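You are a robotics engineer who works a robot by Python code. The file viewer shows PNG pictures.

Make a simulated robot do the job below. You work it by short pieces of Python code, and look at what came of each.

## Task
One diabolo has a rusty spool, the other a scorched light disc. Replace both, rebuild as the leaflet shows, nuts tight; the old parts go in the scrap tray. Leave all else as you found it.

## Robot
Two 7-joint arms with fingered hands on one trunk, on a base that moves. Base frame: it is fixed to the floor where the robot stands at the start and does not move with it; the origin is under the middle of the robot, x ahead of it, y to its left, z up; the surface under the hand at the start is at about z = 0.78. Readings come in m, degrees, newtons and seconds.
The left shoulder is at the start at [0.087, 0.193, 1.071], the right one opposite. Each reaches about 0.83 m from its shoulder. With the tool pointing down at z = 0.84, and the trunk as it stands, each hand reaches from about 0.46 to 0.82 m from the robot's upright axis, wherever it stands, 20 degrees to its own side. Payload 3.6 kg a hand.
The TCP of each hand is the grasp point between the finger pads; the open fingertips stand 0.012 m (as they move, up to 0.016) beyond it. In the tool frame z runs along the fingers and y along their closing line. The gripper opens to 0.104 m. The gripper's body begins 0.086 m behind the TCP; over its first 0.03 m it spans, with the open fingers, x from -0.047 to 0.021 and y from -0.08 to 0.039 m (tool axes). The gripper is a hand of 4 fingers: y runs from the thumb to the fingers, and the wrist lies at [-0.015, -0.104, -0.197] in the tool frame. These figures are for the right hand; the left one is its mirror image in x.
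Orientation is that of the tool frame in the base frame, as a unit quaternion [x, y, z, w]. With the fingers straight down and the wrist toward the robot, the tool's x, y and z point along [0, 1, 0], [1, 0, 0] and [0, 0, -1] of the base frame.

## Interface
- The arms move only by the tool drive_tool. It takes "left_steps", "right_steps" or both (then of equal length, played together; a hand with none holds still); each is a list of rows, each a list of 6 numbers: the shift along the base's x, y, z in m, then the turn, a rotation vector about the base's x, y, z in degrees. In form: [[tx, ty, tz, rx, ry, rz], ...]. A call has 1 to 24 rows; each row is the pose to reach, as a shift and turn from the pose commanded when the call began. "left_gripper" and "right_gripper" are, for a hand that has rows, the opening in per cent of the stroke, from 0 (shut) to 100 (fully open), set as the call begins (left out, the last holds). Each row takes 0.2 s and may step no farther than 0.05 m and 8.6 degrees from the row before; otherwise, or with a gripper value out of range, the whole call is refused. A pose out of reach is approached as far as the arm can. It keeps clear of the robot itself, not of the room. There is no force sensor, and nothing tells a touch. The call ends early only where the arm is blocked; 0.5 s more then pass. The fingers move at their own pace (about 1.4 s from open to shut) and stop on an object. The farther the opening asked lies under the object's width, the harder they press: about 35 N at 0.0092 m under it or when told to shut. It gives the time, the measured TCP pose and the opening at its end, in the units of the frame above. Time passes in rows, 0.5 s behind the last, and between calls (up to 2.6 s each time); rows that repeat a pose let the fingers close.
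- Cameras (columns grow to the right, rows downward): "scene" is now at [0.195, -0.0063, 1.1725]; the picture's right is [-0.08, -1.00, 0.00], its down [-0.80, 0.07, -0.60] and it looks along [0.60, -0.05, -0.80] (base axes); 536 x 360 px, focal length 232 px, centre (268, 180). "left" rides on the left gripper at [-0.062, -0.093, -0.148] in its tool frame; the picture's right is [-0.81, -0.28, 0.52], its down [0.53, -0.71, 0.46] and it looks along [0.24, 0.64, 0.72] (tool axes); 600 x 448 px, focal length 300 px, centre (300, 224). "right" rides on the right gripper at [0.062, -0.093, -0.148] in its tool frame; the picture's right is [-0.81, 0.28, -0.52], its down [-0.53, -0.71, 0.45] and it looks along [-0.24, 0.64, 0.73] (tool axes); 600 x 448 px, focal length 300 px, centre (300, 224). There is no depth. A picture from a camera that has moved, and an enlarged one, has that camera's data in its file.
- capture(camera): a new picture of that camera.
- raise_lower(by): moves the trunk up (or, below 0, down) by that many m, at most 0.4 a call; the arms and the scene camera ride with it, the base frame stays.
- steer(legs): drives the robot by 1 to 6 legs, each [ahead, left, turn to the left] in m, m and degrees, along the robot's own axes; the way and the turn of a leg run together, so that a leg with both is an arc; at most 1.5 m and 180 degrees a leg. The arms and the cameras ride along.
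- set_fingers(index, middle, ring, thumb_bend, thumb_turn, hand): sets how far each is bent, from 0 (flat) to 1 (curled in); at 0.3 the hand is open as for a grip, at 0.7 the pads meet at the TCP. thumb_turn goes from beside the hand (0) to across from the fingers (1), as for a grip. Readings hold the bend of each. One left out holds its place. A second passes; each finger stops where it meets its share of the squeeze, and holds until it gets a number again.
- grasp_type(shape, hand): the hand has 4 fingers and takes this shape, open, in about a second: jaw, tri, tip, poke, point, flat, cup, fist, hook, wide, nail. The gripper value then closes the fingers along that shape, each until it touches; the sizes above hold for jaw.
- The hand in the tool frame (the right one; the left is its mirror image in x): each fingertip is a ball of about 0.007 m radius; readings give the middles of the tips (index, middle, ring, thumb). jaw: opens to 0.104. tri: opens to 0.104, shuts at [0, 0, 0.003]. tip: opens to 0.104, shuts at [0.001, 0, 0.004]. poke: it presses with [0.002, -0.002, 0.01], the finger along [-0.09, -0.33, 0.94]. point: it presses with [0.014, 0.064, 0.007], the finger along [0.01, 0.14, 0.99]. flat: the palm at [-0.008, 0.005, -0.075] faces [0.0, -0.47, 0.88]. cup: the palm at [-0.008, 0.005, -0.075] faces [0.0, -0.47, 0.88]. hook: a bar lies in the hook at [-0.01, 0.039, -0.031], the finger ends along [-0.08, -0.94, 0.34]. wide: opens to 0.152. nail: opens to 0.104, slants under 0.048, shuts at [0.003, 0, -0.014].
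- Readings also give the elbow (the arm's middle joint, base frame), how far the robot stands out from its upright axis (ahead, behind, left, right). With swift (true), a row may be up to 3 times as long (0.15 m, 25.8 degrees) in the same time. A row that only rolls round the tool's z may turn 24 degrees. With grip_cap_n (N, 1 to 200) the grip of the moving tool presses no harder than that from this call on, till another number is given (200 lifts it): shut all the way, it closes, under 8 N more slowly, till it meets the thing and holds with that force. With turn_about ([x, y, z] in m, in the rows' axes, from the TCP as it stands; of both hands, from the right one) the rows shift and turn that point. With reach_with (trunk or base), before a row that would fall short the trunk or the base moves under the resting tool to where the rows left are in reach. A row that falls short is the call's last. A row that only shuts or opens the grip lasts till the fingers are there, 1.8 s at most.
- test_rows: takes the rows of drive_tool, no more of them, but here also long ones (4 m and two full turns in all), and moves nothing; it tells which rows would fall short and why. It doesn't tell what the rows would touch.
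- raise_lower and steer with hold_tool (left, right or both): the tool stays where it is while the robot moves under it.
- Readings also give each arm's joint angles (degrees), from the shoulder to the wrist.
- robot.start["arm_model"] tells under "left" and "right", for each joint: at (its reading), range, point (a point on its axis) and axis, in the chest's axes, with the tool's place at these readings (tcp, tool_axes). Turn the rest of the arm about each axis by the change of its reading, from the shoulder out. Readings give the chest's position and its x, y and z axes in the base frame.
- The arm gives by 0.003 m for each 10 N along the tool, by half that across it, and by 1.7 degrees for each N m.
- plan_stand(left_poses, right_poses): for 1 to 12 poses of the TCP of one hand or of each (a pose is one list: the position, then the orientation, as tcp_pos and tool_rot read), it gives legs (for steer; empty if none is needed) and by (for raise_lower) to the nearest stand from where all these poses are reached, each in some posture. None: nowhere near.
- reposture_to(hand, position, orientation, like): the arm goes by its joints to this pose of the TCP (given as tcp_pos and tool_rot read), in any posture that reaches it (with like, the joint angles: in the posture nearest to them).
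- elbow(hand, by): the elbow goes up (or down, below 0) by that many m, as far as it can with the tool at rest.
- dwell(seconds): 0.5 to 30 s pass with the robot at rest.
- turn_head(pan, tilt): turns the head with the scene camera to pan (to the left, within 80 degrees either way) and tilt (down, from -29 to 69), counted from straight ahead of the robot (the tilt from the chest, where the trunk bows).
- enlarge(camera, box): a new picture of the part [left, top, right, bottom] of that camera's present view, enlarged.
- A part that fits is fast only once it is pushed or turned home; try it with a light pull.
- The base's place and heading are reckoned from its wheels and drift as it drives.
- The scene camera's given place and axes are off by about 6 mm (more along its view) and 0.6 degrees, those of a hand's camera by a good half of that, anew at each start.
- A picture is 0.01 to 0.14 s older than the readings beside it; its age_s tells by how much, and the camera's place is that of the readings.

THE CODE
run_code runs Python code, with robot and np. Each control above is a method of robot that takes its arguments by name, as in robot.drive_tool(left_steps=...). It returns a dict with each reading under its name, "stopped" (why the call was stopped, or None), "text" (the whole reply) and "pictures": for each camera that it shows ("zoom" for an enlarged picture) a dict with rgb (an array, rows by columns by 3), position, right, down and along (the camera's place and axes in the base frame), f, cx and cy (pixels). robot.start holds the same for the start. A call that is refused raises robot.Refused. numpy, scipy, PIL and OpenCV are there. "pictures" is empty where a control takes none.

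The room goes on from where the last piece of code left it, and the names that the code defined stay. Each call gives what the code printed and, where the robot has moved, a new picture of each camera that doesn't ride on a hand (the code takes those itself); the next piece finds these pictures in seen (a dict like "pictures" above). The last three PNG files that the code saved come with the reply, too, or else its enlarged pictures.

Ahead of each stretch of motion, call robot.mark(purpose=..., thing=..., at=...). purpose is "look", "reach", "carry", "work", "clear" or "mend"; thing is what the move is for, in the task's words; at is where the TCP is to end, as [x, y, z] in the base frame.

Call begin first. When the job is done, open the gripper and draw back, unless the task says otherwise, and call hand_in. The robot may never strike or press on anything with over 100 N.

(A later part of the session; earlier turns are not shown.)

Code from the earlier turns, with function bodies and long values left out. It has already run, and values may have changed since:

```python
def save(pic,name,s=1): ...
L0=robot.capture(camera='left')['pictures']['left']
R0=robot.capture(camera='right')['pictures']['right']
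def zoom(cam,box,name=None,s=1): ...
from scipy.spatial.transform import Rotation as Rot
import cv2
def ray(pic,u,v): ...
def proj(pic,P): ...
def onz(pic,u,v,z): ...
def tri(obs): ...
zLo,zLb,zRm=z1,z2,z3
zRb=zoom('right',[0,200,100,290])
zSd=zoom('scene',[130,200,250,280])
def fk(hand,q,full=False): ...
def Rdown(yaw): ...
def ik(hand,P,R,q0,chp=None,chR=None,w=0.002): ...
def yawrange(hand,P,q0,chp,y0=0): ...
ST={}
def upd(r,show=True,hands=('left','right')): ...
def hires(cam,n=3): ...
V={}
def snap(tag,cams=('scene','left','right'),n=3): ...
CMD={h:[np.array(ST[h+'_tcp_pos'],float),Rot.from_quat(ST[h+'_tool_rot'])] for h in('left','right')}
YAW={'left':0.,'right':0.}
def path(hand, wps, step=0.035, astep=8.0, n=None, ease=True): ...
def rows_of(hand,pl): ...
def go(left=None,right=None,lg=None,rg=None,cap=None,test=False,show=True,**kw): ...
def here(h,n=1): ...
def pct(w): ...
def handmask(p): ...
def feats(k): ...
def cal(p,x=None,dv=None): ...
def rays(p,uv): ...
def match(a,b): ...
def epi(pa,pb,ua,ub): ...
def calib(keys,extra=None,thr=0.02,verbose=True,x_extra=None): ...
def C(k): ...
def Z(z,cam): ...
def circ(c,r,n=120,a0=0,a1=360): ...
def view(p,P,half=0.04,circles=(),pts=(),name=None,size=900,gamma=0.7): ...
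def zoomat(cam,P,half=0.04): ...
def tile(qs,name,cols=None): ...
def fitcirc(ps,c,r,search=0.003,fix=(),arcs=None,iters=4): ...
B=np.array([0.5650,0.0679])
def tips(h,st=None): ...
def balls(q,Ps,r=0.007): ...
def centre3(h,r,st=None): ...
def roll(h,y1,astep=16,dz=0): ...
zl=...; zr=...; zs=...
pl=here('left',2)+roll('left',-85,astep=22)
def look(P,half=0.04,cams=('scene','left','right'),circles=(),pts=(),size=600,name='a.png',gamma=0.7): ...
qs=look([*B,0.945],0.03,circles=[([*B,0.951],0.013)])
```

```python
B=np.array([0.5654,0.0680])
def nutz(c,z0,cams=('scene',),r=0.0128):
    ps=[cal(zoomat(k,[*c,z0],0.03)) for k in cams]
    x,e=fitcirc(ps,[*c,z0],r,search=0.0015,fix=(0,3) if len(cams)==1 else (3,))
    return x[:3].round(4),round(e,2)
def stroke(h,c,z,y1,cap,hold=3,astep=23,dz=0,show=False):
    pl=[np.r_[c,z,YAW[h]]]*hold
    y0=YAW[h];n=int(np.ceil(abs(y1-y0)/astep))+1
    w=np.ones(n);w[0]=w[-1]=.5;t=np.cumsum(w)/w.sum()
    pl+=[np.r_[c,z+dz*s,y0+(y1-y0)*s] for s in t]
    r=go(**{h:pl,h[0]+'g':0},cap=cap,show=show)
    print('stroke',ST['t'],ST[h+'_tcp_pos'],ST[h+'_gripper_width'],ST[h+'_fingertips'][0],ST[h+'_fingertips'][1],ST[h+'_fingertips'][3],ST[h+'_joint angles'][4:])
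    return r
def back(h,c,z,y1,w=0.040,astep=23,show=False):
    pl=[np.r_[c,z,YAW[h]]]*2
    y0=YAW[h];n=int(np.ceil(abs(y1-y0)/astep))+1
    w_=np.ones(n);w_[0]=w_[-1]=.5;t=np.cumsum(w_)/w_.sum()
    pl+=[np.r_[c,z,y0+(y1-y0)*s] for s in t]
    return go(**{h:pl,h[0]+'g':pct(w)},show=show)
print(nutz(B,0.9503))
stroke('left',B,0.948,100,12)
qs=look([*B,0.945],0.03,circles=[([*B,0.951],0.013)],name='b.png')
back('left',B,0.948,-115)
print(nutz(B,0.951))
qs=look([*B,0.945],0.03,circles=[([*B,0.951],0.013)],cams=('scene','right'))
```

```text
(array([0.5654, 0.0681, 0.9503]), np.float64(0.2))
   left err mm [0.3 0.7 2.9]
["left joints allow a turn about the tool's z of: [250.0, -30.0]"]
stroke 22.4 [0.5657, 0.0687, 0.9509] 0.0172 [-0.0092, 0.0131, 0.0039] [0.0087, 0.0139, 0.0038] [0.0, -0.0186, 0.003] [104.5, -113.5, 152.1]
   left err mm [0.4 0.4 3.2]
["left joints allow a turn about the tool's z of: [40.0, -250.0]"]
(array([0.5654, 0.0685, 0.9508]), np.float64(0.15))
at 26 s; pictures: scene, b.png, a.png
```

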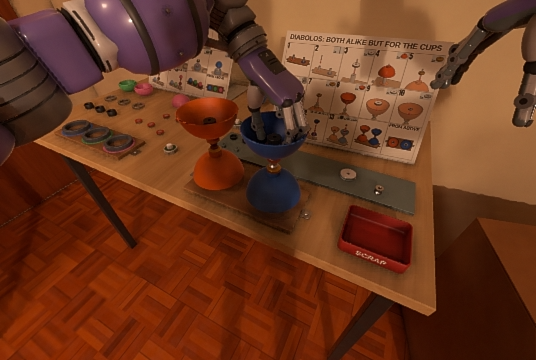

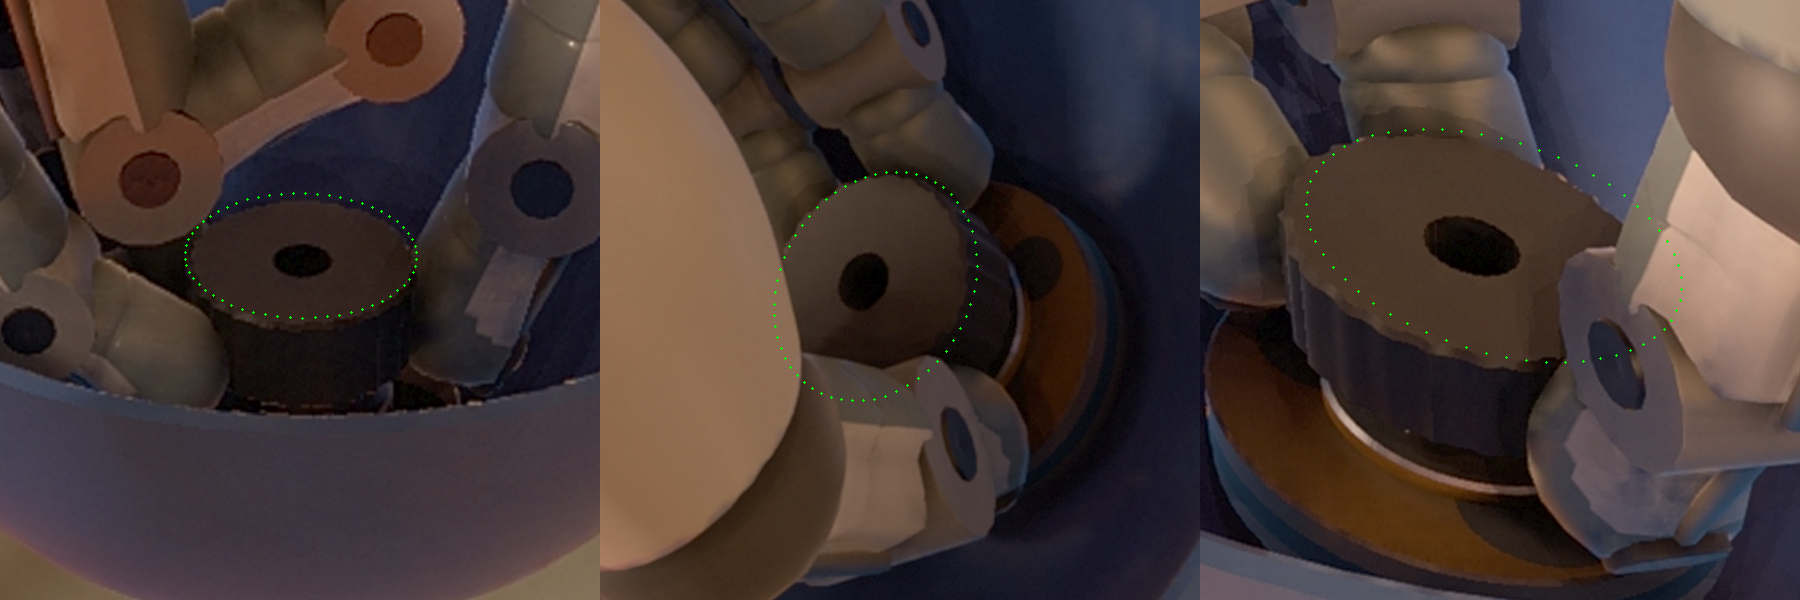

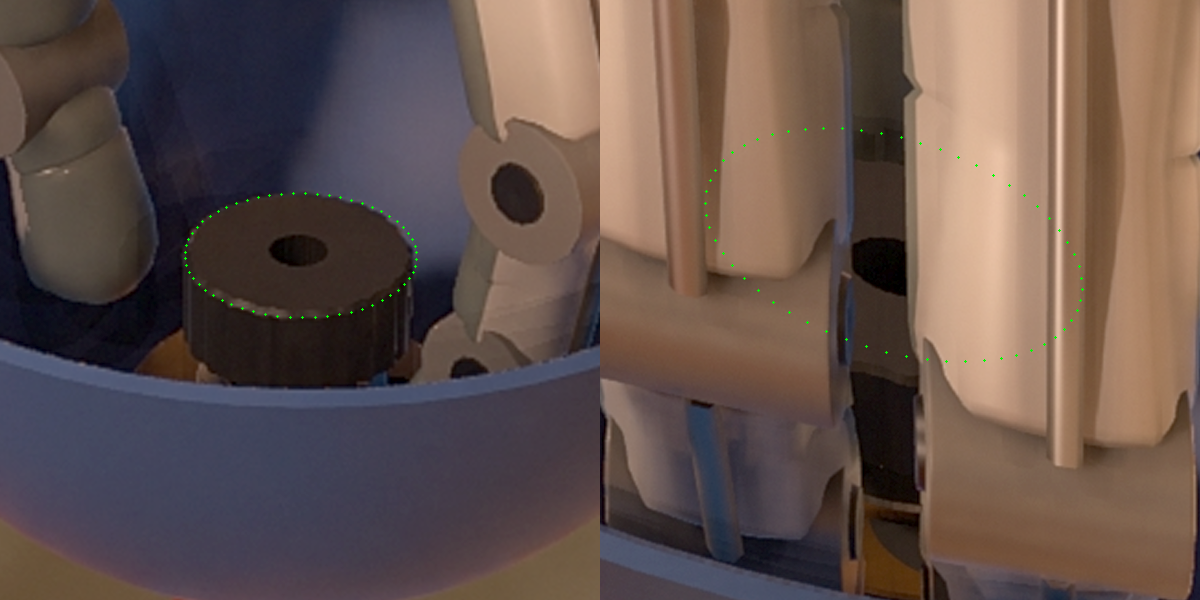

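```python
MOUNT={}
for h,p in(('left',L0),('right',R0)):
    Rt=Rot.from_quat(robot.start[h+'_tool_rot']).as_matrix()
    Rc=np.array([p['right'],p['down'],p['along']]).T
    MOUNT[h]=(Rt.T@Rc,Rt.T@(p['position']-np.array(robot.start[h+'_tcp_pos'])))
print(MOUNT)
def pose(h,p=None):
    p=robot.capture(camera=h)['pictures'][h] if p is None else p
    Rc=np.array([p['right'],p['down'],p['along']]).T
    Rt=Rc@MOUNT[h][0].T
    return np.array(p['position'])-Rt@MOUNT[h][1],Rt
print(pose('left'),ST['left_tcp_pos'],ST['chest position'],ST['chest axes'],ST['trunk travel left (down, up)'])
print(robot.capture(camera='left').keys())
print(pose('left',V['Le']),pose('left',V['Ld']),pose('left',V['Lc']))
```

```text
{'left': (array([[-0.8109,  0.5322,  0.2433],
       [-0.2756, -0.7142,  0.6434],
       [ 0.5161,  0.4547,  0.7259]]), array([-0.0599, -0.0924, -0.1487])), 'right': (array([[-0.8095, -0.5337, -0.2448],
       [ 0.2754, -0.7131,  0.6446],
       [-0.5187,  0.4543,  0.7243]]), array([ 0.0612, -0.0927, -0.1484]))}
(array([0.5627, 0.0693, 0.9503]), array([[ 0.9053, -0.4249,  0.0012],
       [-0.4248, -0.9052, -0.0084],
       [ 0.0045,  0.0071, -0.9999]])) [0.5658, 0.0684, 0.9512] [0.0688, 0.0007, 1.0811] [[0.8259, 0.0, -0.5638], [-0.0001, 1.0, 0.0], [0.5638, 0.0001, 0.8259]] [-0.3, 0.236]
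dict_keys(['stopped', 'text', 'taken', 'pictures'])
(array([0.5622, 0.0681, 0.9467]), array([[ 0.9966,  0.0817,  0.0019],
       [ 0.0819, -0.9966, -0.0037],
       [ 0.0015,  0.0039, -1.    ]])) (array([0.5673, 0.0713, 0.9489]), array([[-0.9065, -0.422 ,  0.0014],
       [-0.4221,  0.9066,  0.0038],
       [-0.003 ,  0.0029, -1.    ]])) (array([0.562 , 0.0702, 0.9811]), array([[ 0.9038, -0.428 , -0.0043],
       [-0.428 , -0.9038, -0.0014],
       [-0.0034,  0.003 , -0.9999]]))
at 26 s; pictures: none, as the robot has not moved
```

```python
V['Sf']=hires('scene')
def shift(a,b,box):
    x0,y0,x1,y1=box
    ga,gb=[cv2.cvtColor(p['rgb'][y0:y1,x0:x1],cv2.COLOR_RGB2GRAY).astype(np.float32) for p in(a,b)]
    w=cv2.createHanningWindow((x1-x0,y1-y0),cv2.CV_32F)
    return np.round(cv2.phaseCorrelate(ga,gb,w)[0],2)
for k in('Sa','Sb','Sc','Sd','Se','Sf'):
    print(k,V[k]['position'],V[k]['along'],'tray',shift(V['Sa'],V[k],(1000,730,1250,850)),'floor',shift(V['Sa'],V[k],(400,800,700,1050)),'pred',(proj(cal(V[k]),[0.46,-0.14,0.79])-proj(cal(V['Sa']),[0.46,-0.14,0.79])).round(2))
for k in('Rb','Rc','Rd','Re'):
    print(k,V[k]['position'],V[k]['along'],'disc',shift(V['Rb'],V[k],(600,660,760,900)),'pred',(proj(cal(V[k]),[0.66,-0.13,0.79])-proj(cal(V['Rb']),[0.66,-0.13,0.79])).round(2),V[k]['st']['right_tcp_pos'])
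for k in V:
    if k[0] in 'LR':
        h=V[k]['cam'];st=V[k]['st'];Rt=Rot.from_quat(st[h+'_tool_rot']).as_matrix()
        print(k,Rt.T@(V[k]['position']-np.array(st[h+'_tcp_pos'])))
```

```text
Sa [0.2046 0.0151 1.1889] [ 0.7327  0.1275 -0.6685] tray [-0. -0.] floor [ 0. -0.] pred [0. 0.]
Sb [0.2052 0.0152 1.1867] [ 0.7326  0.1275 -0.6686] tray [ 1.55 -1.27] floor [-0.35 -0.22] pred [ 1.46 -1.05]
Sc [0.2046 0.015  1.1893] [ 0.7326  0.1276 -0.6686] tray [0.06 0.17] floor [ 0.1 -0.1] pred [-0.28  0.22]
Sd [0.204  0.0151 1.191 ] [ 0.7327  0.1275 -0.6685] tray [-1.16  0.95] floor [0.58 0.15] pred [-1.3   0.95]
Se [0.2051 0.0152 1.1864] [ 0.7327  0.1275 -0.6685] tray [ 1.39 -1.49] floor [-0.6  -0.36] pred [ 1.63 -1.35]
Sf [0.2049 0.0151 1.1875] [ 0.7326  0.1275 -0.6686] tray [ 1.03 -0.92] floor [-0.23 -0.31] pred [ 0.83 -0.85]
Rb [ 0.4396 -0.1806  1.1983] [ 0.6879  0.0489 -0.7242] disc [0. 0.] pred [0. 0.] [0.5496, -0.1996, 1.0509]
Rc [ 0.4395 -0.1805  1.1983] [ 0.6879  0.0474 -0.7243] disc [-0.34 -0.99] pred [-0.4  -0.83] [0.5494, -0.1998, 1.0509]
Rd [ 0.4394 -0.1804  1.1982] [ 0.6879  0.0476 -0.7242] disc [ 0.27 -0.68] pred [-0.05 -0.73] [0.5493, -0.1996, 1.0508]
Re [ 0.4394 -0.1805  1.1985] [ 0.6879  0.0474 -0.7242] disc [-0.42 -0.74] pred [-0.46 -0.71] [0.5493, -0.1997, 1.0511]
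La [-0.0599 -0.0924 -0.1487]
Ra [ 0.0612 -0.0927 -0.1484]
Lb [-0.0604 -0.0941 -0.1483]
Rb [ 0.0634 -0.0917 -0.1475]
Lc [-0.0631 -0.0932 -0.1485]
Rc [ 0.0631 -0.0915 -0.1477]
Ld [-0.0633 -0.0907 -0.1468]
Rd [ 0.063  -0.0915 -0.1477]
Le [-0.0614 -0.0938 -0.1459]
Re [ 0.063  -0.0915 -0.1477]
at 26 s; pictures: 253_zoom.png, 254_zoom.png, 255_zoom.png
```

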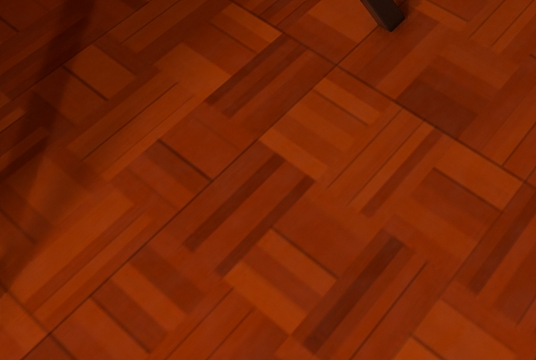

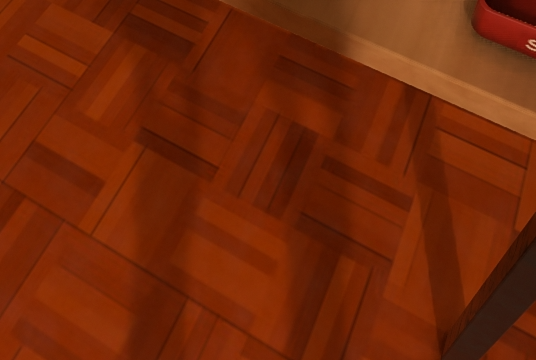

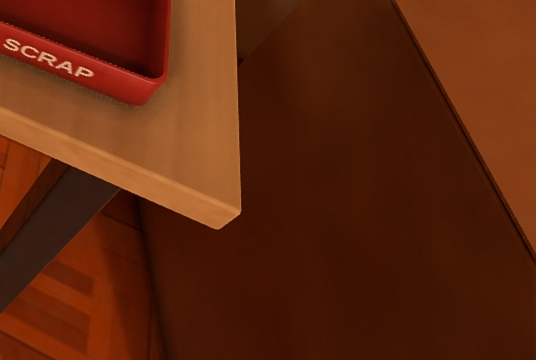

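```python
Mx=np.diag([-1,1,1.])
Rl=Rdown(0).T@np.array([L0['right'],L0['down'],L0['along']]).T
Rr=Rdown(0).T@np.array([R0['right'],R0['down'],R0['along']]).T
Rm=(Rr+Mx@Rl@Mx)/2;u,_,vt=np.linalg.svd(Rm);Rm=u@vt
MOUNT={'right':(Rm,np.array([0.0618,-0.0927,-0.1479])),'left':(Mx@Rm@Mx,np.array([-0.0618,-0.0927,-0.1479]))}
cm={'La':[0.4061,0.3025,1.1322],'Lb':[0.53,0.19,1.07],'Lc':[0.565,0.0679,0.98],'Ld':[0.565,0.0679,0.948],'Le':[0.565,0.0679,0.948],'Ra':[0.5648,-0.1132,1.1116],'Rb':[0.55,-0.2,1.05],'Rc':[0.55,-0.2,1.05],'Re':[0.55,-0.2,1.05]}
for k,c in cm.items():
    h=V[k]['cam'];P,R=pose(h,V[k])
    print(k,'cam-cmd',((P-c)*1e3).round(1),'read-cmd',((np.array(V[k]['st'][h+'_tcp_pos'])-c)*1e3).round(1),R[:,2].round(4),round(np.degrees(np.arctan2(R[1,1],R[0,1])),2))
P,R=pose('left');print((P-CMD['left'][0])*1e3,R[:,2])
```

```text
La cam-cmd [-0.   1.7  0.5] read-cmd [0. 0. 0.] [-0.0008  0.0001 -1.    ] 0.02
Lb cam-cmd [-0.1  0.9  1.5] read-cmd [-0.2 -1.2  1.3] [-0.0031  0.0012 -1.    ] -54.87
Lc cam-cmd [-1.5  1.5  1.6] read-cmd [-0.4  0.2  1.2] [-0.0046  0.0011 -0.9999] -115.32
Ld cam-cmd [0.8 2.6 1.4] read-cmd [ 0.  -0.1  2.5] [ 0.0035  0.0025 -1.    ] 114.98
Le cam-cmd [-1.   0.3 -0.7] read-cmd [-0.8 -0.8  1.5] [ 0.0004 -0.0017 -1.    ] -85.29
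Ra cam-cmd [-0.1 -0.8  0.6] read-cmd [0. 0. 0.] [ 0.0008  0.0001 -1.    ] 0.01
Rb cam-cmd [-0.2  2.   0.5] read-cmd [-0.4  0.4  0.9] [ 0.0003 -0.0038 -1.0001] 25.02
Rc cam-cmd [-0.4  1.9  0.5] read-cmd [-0.6  0.2  0.9] [ 0.0002 -0.0043 -1.    ] 24.92
Re cam-cmd [-0.5  1.9  0.7] read-cmd [-0.7  0.3  1.1] [ 0.0002 -0.0041 -1.    ] 24.91
[-1.0772  0.5702  2.8746] [ 0.0009 -0.0059 -0.9999]
at 26 s; pictures: none, as the robot has not moved
```

```python
CMD['left'][0]+= [-0.0003,0.0014,0.0007]
CMD['right'][0]+= [-0.0003,0.0015,0.0005]
print(fitcirc([C('Sf')],[*B,0.9706],0.0599,search=0.002,fix=(3,)))
def perr(h):
    P,R=pose(h);return ((P-CMD[h][0])*1e3).round(1),R[:,2].round(4)
go(path('left',[([*B,0.947],-140)],astep=23)+path('left',[([*B,0.947],100)],astep=23),test=True)
zc=0.9475
for i in range(2):
    stroke('left',B,zc,100,12,dz=-0.0005)
    print(perr('left'))
    if i==1: qs=look([*B,0.945],0.03,circles=[([*B,0.951],0.013)],name='b.png')
    back('left',B,zc,-130)
    print(perr('left'),nutz(B,0.9514+0.0006*i))
    zc+=0.0005
qs=look([*B,0.945],0.06,circles=[([*B,0.951],0.013),([*B,0.9706],0.06)],cams=('scene','right'))
```

```text
(array([0.5655, 0.0686, 0.9707, 0.0599]), np.float64(0.20133932104337915))
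every row is in reach
left fingertips at the last pose, as now bent (base frame): [[0.57, 0.095, 0.944], [0.552, 0.092, 0.944], [0.542, 0.054, 1.004], [0.57, 0.039, 0.945]]
["left joints allow a turn about the tool's z of: [250.0, -30.0]"]
stroke 29.8 [0.5644, 0.0673, 0.9474] 0.0168 [-0.0089, 0.0116, 0.0022] [0.0076, 0.0137, 0.0048] [0.0003, -0.0164, 0.0019] [104.4, -113.4, 151.9]
(array([1.9, 0.4, 0.9]), array([-0.0016, -0.0011, -1.    ]))
   left err mm [-0.3 -1.9  1.4]
["left joints allow a turn about the tool's z of: [20.0, -260.0]"]
(array([-0. , -0. ,  0.2]), array([ 0.0009, -0.0038, -1.    ])) (array([0.5654, 0.0679, 0.951 ]), np.float64(0.22))
["left joints allow a turn about the tool's z of: [250.0, -30.0]"]
stroke 38.2 [0.5654, 0.0664, 0.9485] 0.0157 [-0.0102, 0.0124, 0.0046] [0.0092, 0.0143, 0.0026] [-0.0001, -0.0183, 0.0026] [104.1, -113.9, 152.1]
(array([0.9, 0.5, 1.5]), array([ 0.0028,  0.0004, -1.    ]))
   left err mm [-0.9 -2.9  0.6]
["left joints allow a turn about the tool's z of: [20.0, -260.0]"]
(array([-1.6,  0. ,  0.9]), array([-0.0057, -0.0066, -1.    ])) (array([0.5654, 0.0678, 0.9516]), np.float64(0.23))
at 43 s; pictures: scene, b.png, a.png
```

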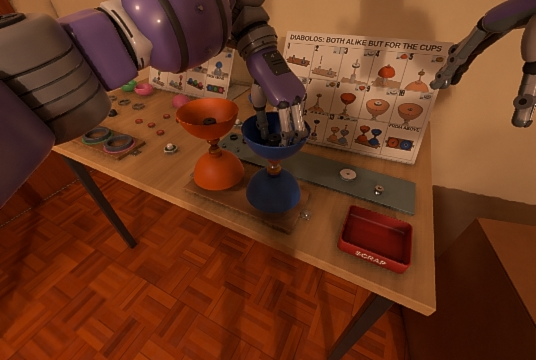

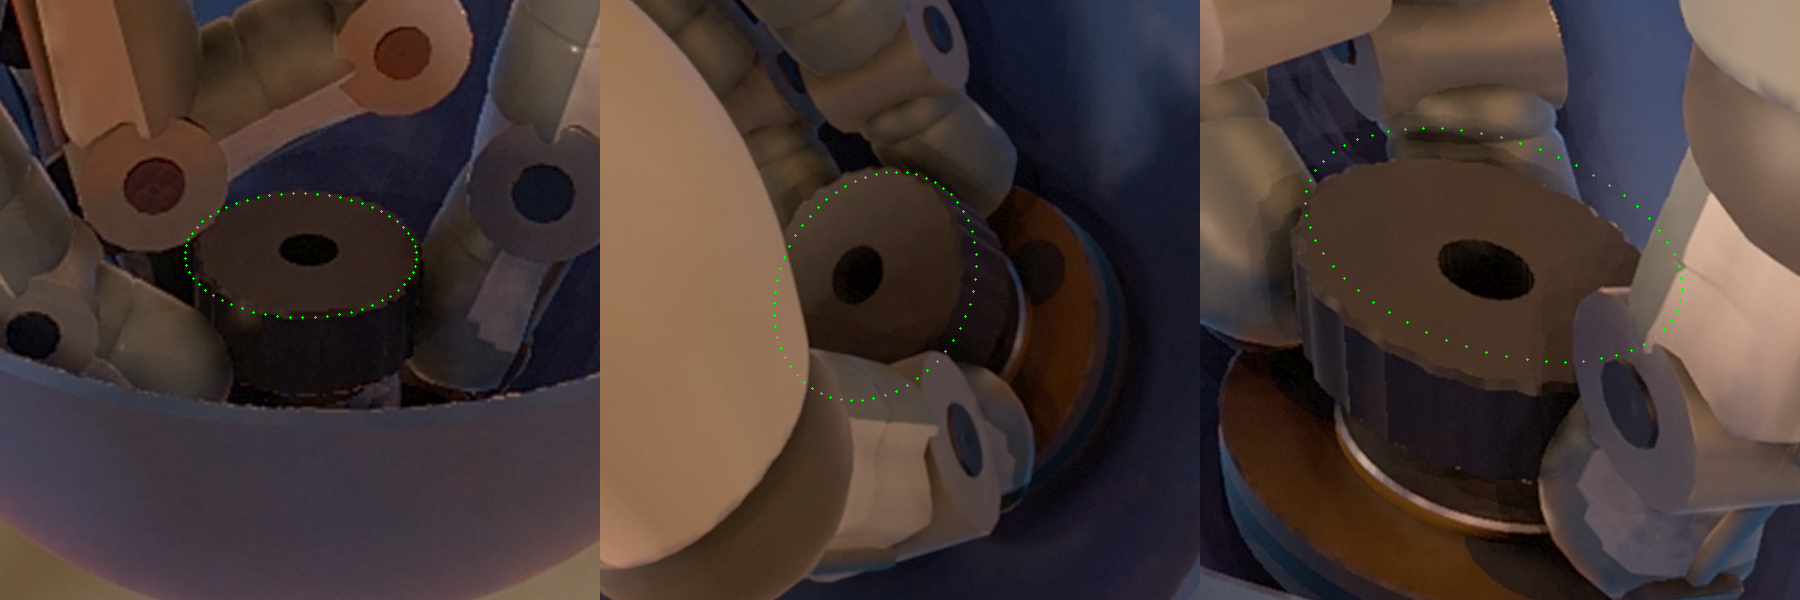

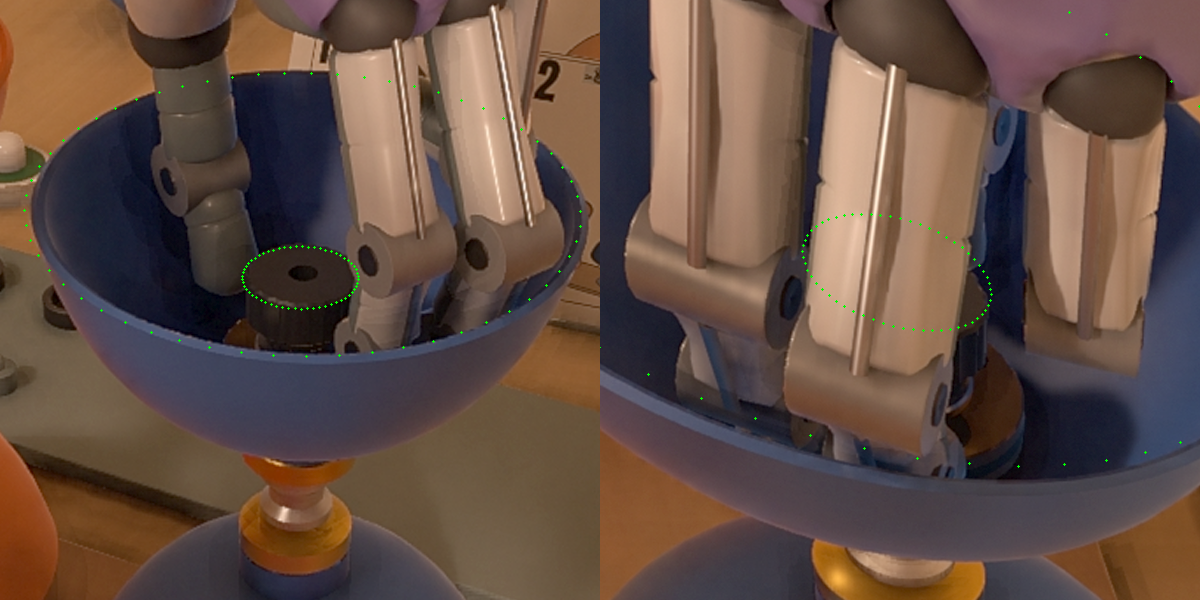

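```python
_go=go
import io,contextlib
def quiet(f,*a,**k):
    b=io.StringIO()
    with contextlib.redirect_stdout(b): r=f(*a,**k)
    s=[l for l in b.getvalue().split('\n') if l and 'joints allow' not in l and 'err mm' not in l]
    if s: print('\n'.join(s))
    return r
zn=0.9516;turned=860
for i in range(3):
    zc=zn-0.0030
    r=quiet(stroke,'left',B,zc,100,12,dz=0.0)
    turned+=230
    print('  ',perr('left'))
    if i==2: qs=look([*B,0.945],0.03,circles=[([*B,0.951],0.013)],name='b.png')
    quiet(back,'left',B,zc+0.0006,-115 if False else -130)
    x,e=nutz(B,zn+0.0005);print(turned,perr('left'),x,e)
    rise=x[2]-zn;zn=x[2]
    if rise<0.0001 or r['stopped']: break
qs=look([*B,0.945],0.03,circles=[([*B,zn],0.013)],cams=('scene','right'))
```

```text
stroke 46.5 [0.5657, 0.0681, 0.9489] 0.0198 [-0.0093, 0.0154, 0.0033] [0.0086, 0.0173, 0.0032] [-0.0003, -0.0166, 0.0027] [104.4, -113.8, 152.0]
   (array([0.6, 0.2, 0.6]), array([ 0.001 ,  0.004 , -0.9999]))
1090 (array([-0.2, -1.6, -0.3]), array([-0.0021, -0.0088, -1.    ])) [0.5654 0.0684 0.9524] 0.16
stroke 54.8 [0.5646, 0.0657, 0.95] 0.0175 [-0.0086, 0.0139, 0.0039] [0.0098, 0.0143, 0.0037] [0.0003, -0.0184, 0.0034] [104.7, -113.6, 151.7]
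   (array([2.2, 0.9, 0.4]), array([ 0.0003, -0.0017, -1.    ]))
1320 (array([-0.4,  0.2, -1.2]), array([-0.0012, -0.0108, -0.9999])) [0.5654 0.0683 0.953 ] 0.2
stroke 63.0 [0.5657, 0.068, 0.9506] 0.0187 [-0.0086, 0.0162, 0.004] [0.0087, 0.0144, 0.003] [-0.0006, -0.0176, 0.0028] [103.6, -114.5, 151.9]
   (array([ 1.5,  0.5, -0.1]), array([-0.    ,  0.0036, -1.    ]))
1550 (array([-2.8, -0.1, -0.1]), array([-0.0021, -0.0095, -1.    ])) [0.5654 0.0682 0.9535] 0.25
at 67 s; pictures: scene, b.png, a.png
```

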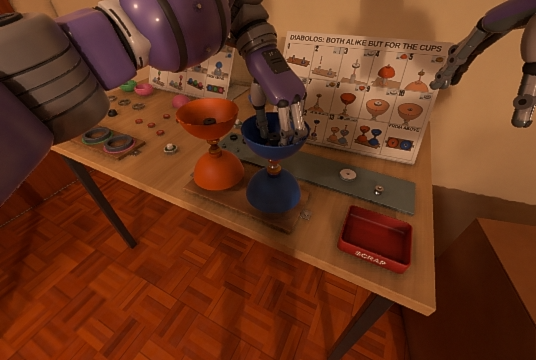

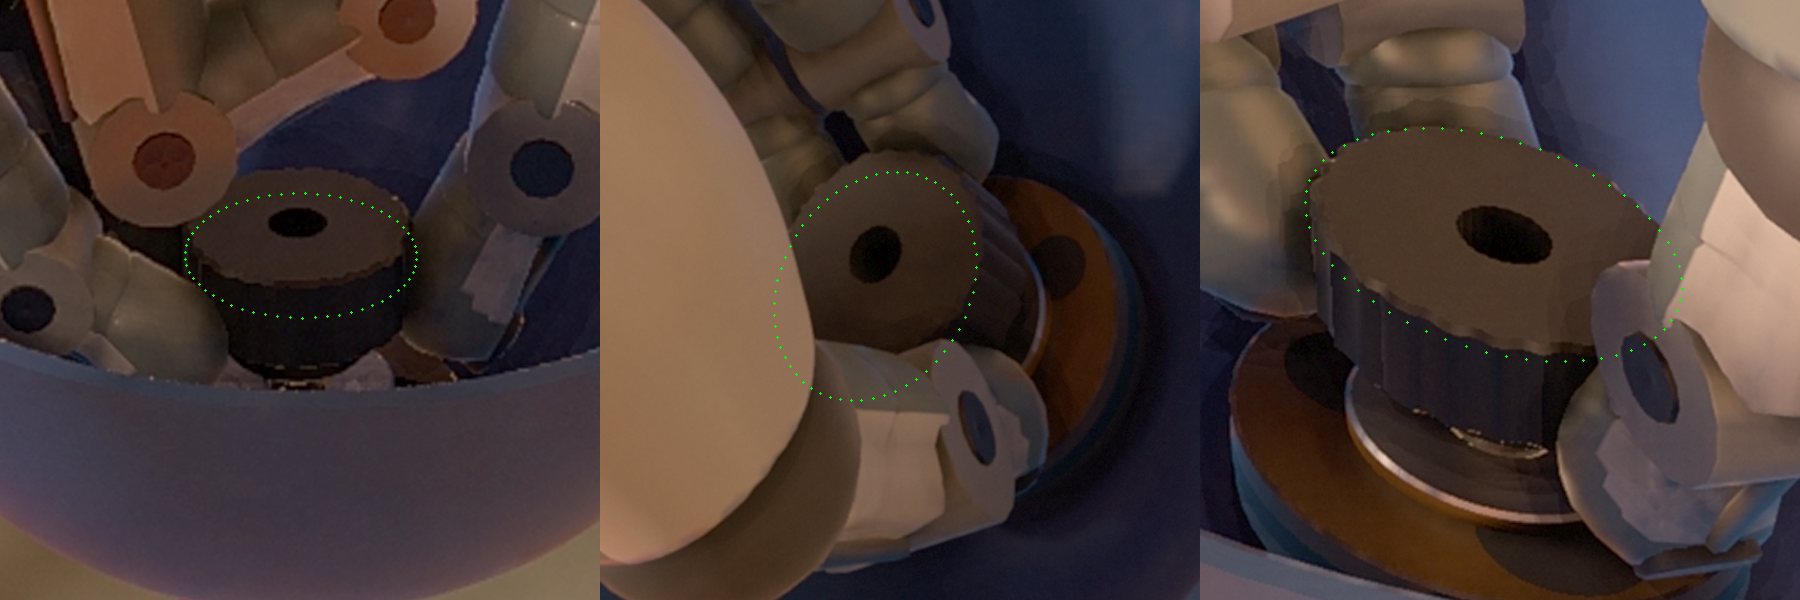

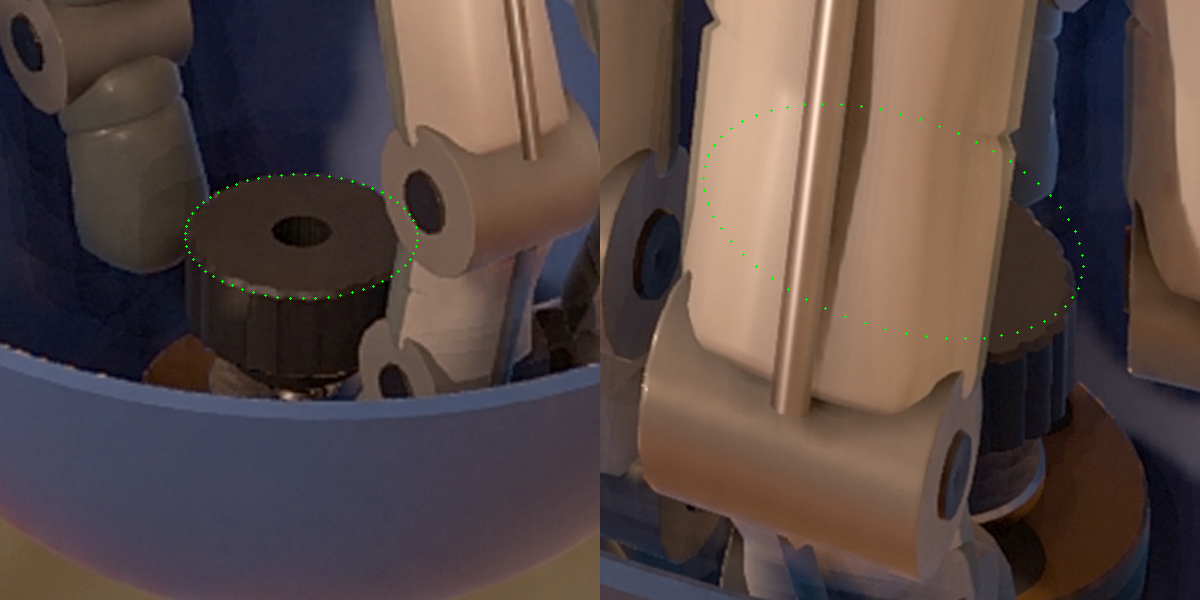

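```python
pb=Z(zRb,'right');pl_=Z(zLb,'left')
ps=[C(k) for k in('La','Ra','Lb','Rb')]
print('disc',fitcirc(ps,[*B,0.931],0.019,search=0.0012))
q1=view(pb,[*B,0.945],0.018,[([*B,0.9495],0.0129),([*B,0.9495],0.003),([*B,0.931],0.019),([*B,0.9335],0.011)],size=800,gamma=.55)
q2=view(C('Rb'),[*B,0.94],0.025,[([*B,0.9495],0.0129),([*B,0.931],0.019),([*B,0.9335],0.011)],size=800,gamma=.55)
tile([q1,q2],'a.png')
z=zoom('scene',[300,95,345,125]);z=zoom('scene',[270,100,320,130],'b.png',2)
```

```text
disc (array([0.5655, 0.068 , 0.9316, 0.0192]), np.float64(0.23982636273592361))
at 67 s; pictures: a.png, b.png
```

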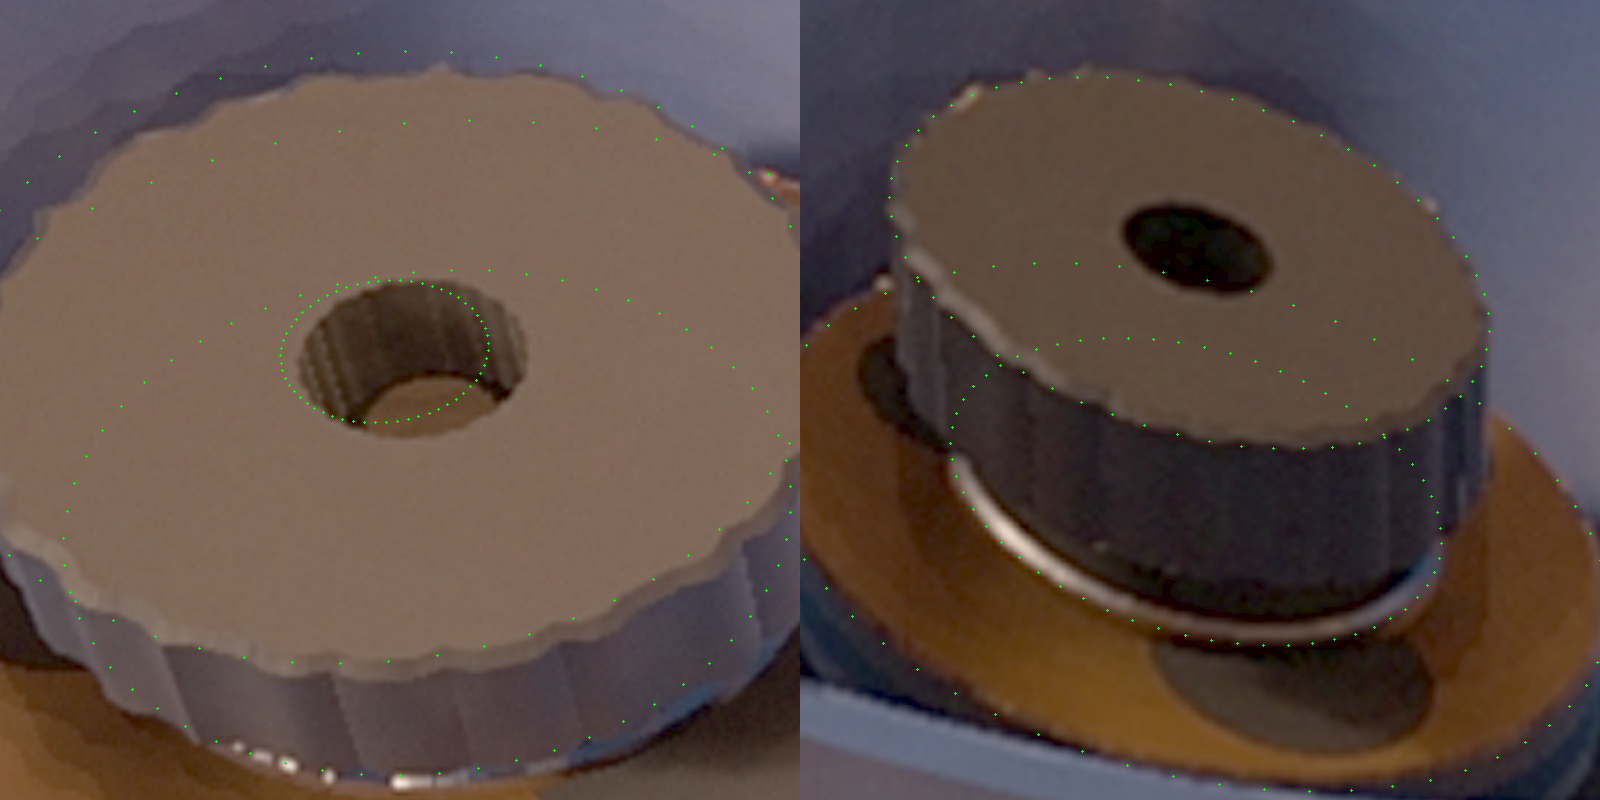

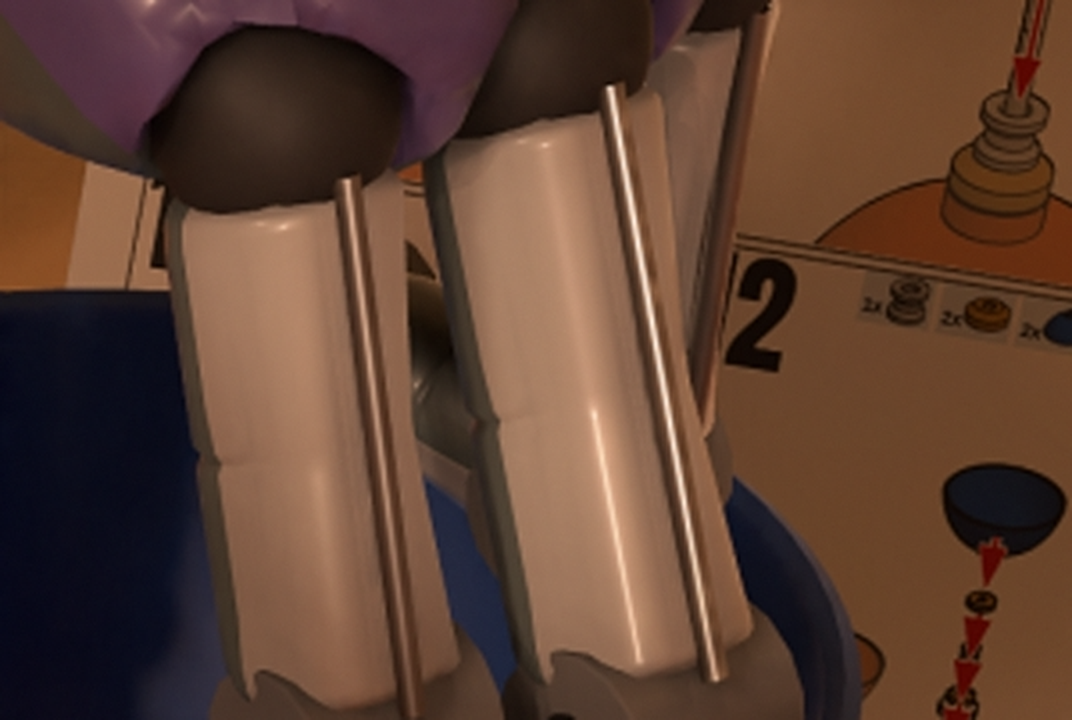

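```python
for i in range(4):
    zc=zn-0.0028
    r=quiet(stroke,'left',B,zc,100,12,dz=0.0003)
    turned+=230
    print('  ',perr('left'))
    if i==3: qs=look([*B,0.945],0.03,circles=[([*B,0.951],0.013)],name='b.png')
    quiet(back,'left',B,zc+0.0006,-130)
    x,e=nutz(B,zn+0.0005);print(turned,perr('left'),x,e)
    rise=x[2]-zn;zn=x[2]
    if rise<0.0002 or r['stopped']: break
qs=look([*B,0.945],0.03,circles=[([*B,zn],0.013)],cams=('scene','right'))
```

```text
stroke 71.5 [0.5654, 0.0666, 0.9518] 0.0183 [-0.0088, 0.0136, 0.0047] [0.0099, 0.0164, 0.0028] [-0.0001, -0.0188, 0.0029] [104.1, -114.0, 152.0]
   (array([1.5, 0.1, 0.6]), array([ 0.0024,  0.0039, -1.    ]))
1780 (array([ 0.2, -1. , -0.4]), array([ 0.    , -0.0031, -1.    ])) [0.5654 0.0676 0.9533] 0.2
at 76 s; pictures: scene, a.png
```

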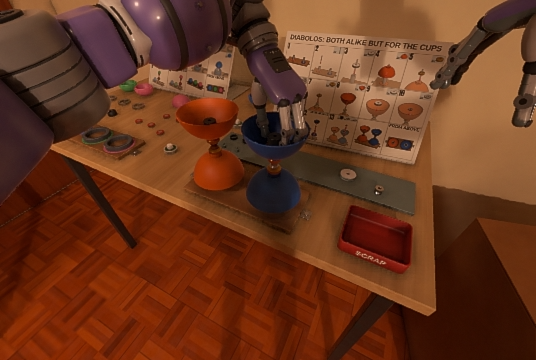

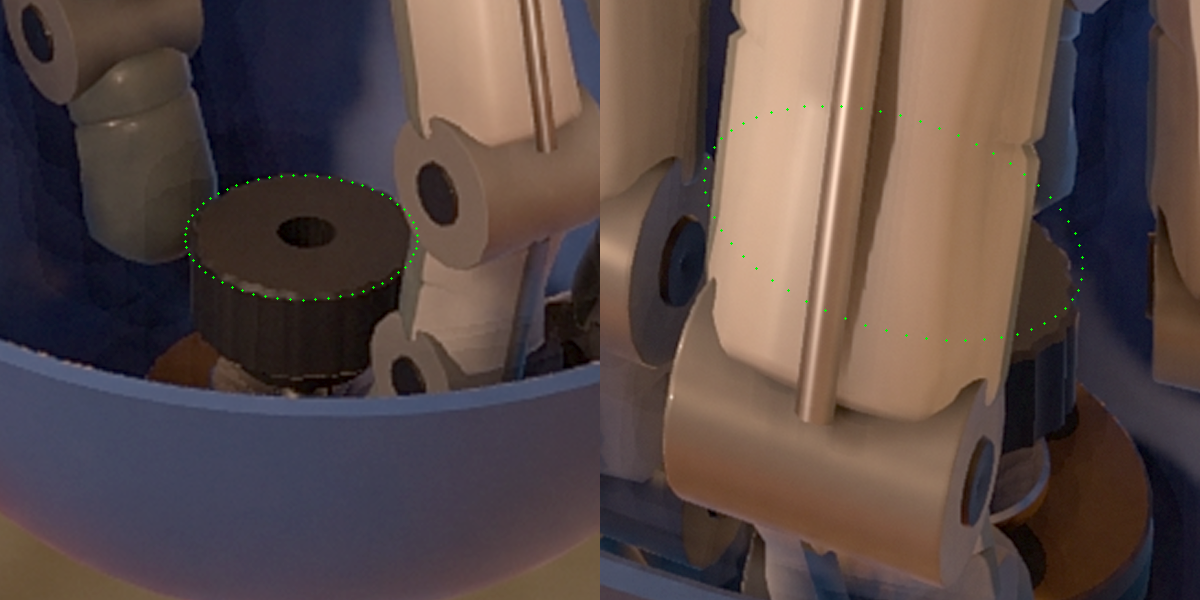

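```python
zc=0.9505
pl=[np.r_[B,zc,-130]]*3+[np.r_[B,zc+dz,y] for dz,y in[(0,-120),(0,-100),(0.0005,-80),(0.002,-65),(0.004,-60)]]
go(pl,lg=0,cap=10)
print(perr('left'))
qs=look([*B,0.945],0.03,circles=[([*B,0.9575],0.013),([*B,0.9316],0.019)])
```

```text
left t 78.4 pos [0.5645, 0.0666, 0.9574] yaw -60.0 z [-0.002 -0.001 -1.   ] w 0.0175 
  bend [0.64, 0.64, 1.0, 0.62, 1.0] tips [[-0.0094, 0.0145, 0.0038], [0.0081, 0.0152, 0.004], [0.025, -0.0049, -0.0648], [0.0003, -0.018, 0.0029]] 
  q [140.1, 41.5, -96.5, 95.1, 107.1, -56.3, -8.2]
   left err mm [-0.9 -1.4  2.9]
["left joints allow a turn about the tool's z of: [90.0, -190.0]"]
(array([-0.6, -1.2,  0.8]), array([-0.0046, -0.001 , -0.9999]))
at 78 s; pictures: scene, a.png
```

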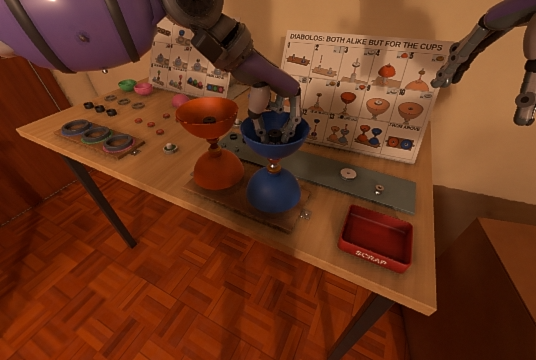

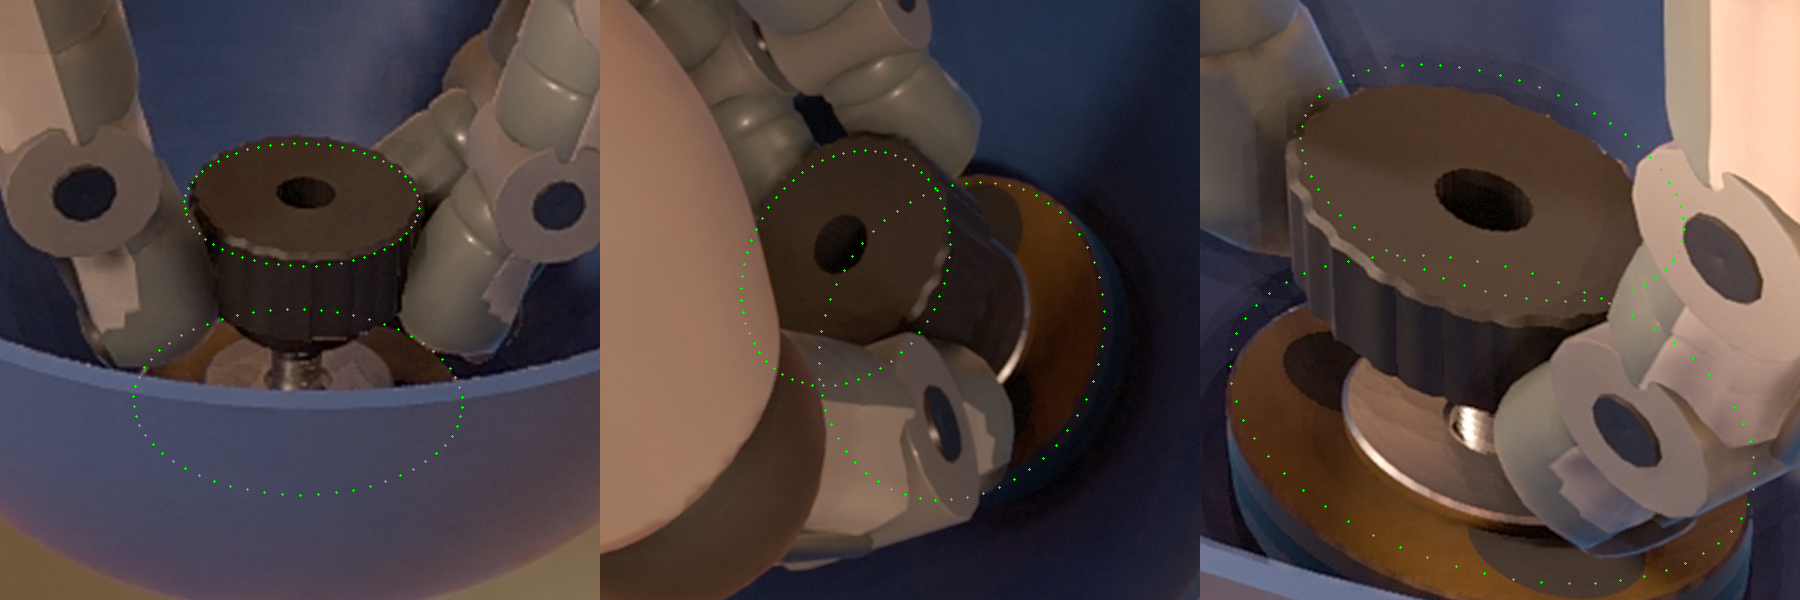

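```python
print(perr('left'),perr('right'))
V['Rg']=hires('right');V['Sg']=hires('scene');V['Lg']=hires('left')
calib(['Sa','La','Ra','Lb','Rb','Le','Rg','Sg','Lg'])
tile([view(C(k),[*B,0.945],0.03,[([*B,0.9575],0.013),([*B,0.9316],0.019)],size=600) for k in('Sg','Lg','Rg')],'a.png')
pts=[[0.63,0.34,0.78],[0.65,0.33,0.78],[0.60,0.35,0.78],[0.68,0.31,0.78]]
tile([view(C(k),[0.64,0.33,0.78],0.15,pts=pts,size=600) for k in('Sa','La','Lb')],'b.png')
```

```text
(array([-0.6, -1.2,  0.8]), array([-0.0046, -0.001 , -0.9999])) (array([-1.1, -1.8, -0.7]), array([ 0.    , -0.0045, -1.    ]))
[('Sa', 'La', 439, 0.19), ('Sa', 'Ra', 243, 0.14), ('Sa', 'Lb', 160, 0.15), ('Sa', 'Rb', 172, 0.16), ('Sa', 'Le', 5, 0.2), ('Sa', 'Rg', 194, 0.14), ('Sa', 'Lg', 63, 0.19), ('La', 'Ra', 152, 0.16), ('La', 'Lb', 62, 0.26), ('La', 'Rb', 76, 0.17), ('La', 'Le', 27, 0.11), ('La', 'Rg', 88, 0.15), ('La', 'Sg', 233, 0.2), ('La', 'Lg', 13, 0.16), ('Ra', 'Lb', 100, 0.1), ('Ra', 'Rb', 415, 0.13), ('Ra', 'Le', 38, 0.12), ('Ra', 'Rg', 437, 0.14), ('Ra', 'Sg', 158, 0.11), ('Ra', 'Lg', 56, 0.12), ('Lb', 'Rb', 112, 0.13), ('Lb', 'Le', 56, 0.22), ('Lb', 'Rg', 114, 0.11), ('Lb', 'Sg', 229, 0.14), ('Lb', 'Lg', 438, 0.16), ('Rb', 'Le', 38, 0.11), ('Rb', 'Sg', 179, 0.13), ('Rb', 'Lg', 82, 0.13), ('Le', 'Rg', 39, 0.16), ('Le', 'Sg', 5, 0.31), ('Le', 'Lg', 85, 0.19), ('Rg', 'Sg', 202, 0.13), ('Rg', 'Lg', 83, 0.11), ('Sg', 'Lg', 92, 0.17)]
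scene [-3.3  6.9 13.2] [-0.37  0.17  0.27] sd [0.5 1.3 1.2] [0.05 0.08 0.07]
left [-0.1  0.8  1.3] [ 0.12  0.23 -0.14] sd [0.9 0.9 1.2] [0.06 0.05 0.07]
right [-0.3 -2.8 -4.9] [-0.23 -0.12  0.2 ] sd [1.  0.9 1.3] [0.06 0.07 0.08]
  Sa [ 0. -0.  0.] [-0. -0. -0.]
  La [-0.2 -0.  -0.3] [0.05 0.01 0.01]
  Ra [-0.5 -0.1  0. ] [-0.01 -0.05 -0.03]
  Lb [0.1 0.2 0.7] [-0.02  0.04 -0.04]
  Rb [ 0.3  0.6 -0.1] [-0.07  0.03  0.03]
  Le [-0.3 -0.3 -0.3] [ 0.02 -0.02  0.01]
  Rg [ 0.2 -0.5 -0. ] [0.07 0.02 0.  ]
  Sg [-0.   0.1  0. ] [-0.    0.    0.01]
  Lg [0.4 0.2 0. ] [-0.05 -0.03  0.02]
at 78 s; pictures: a.png, b.png
```

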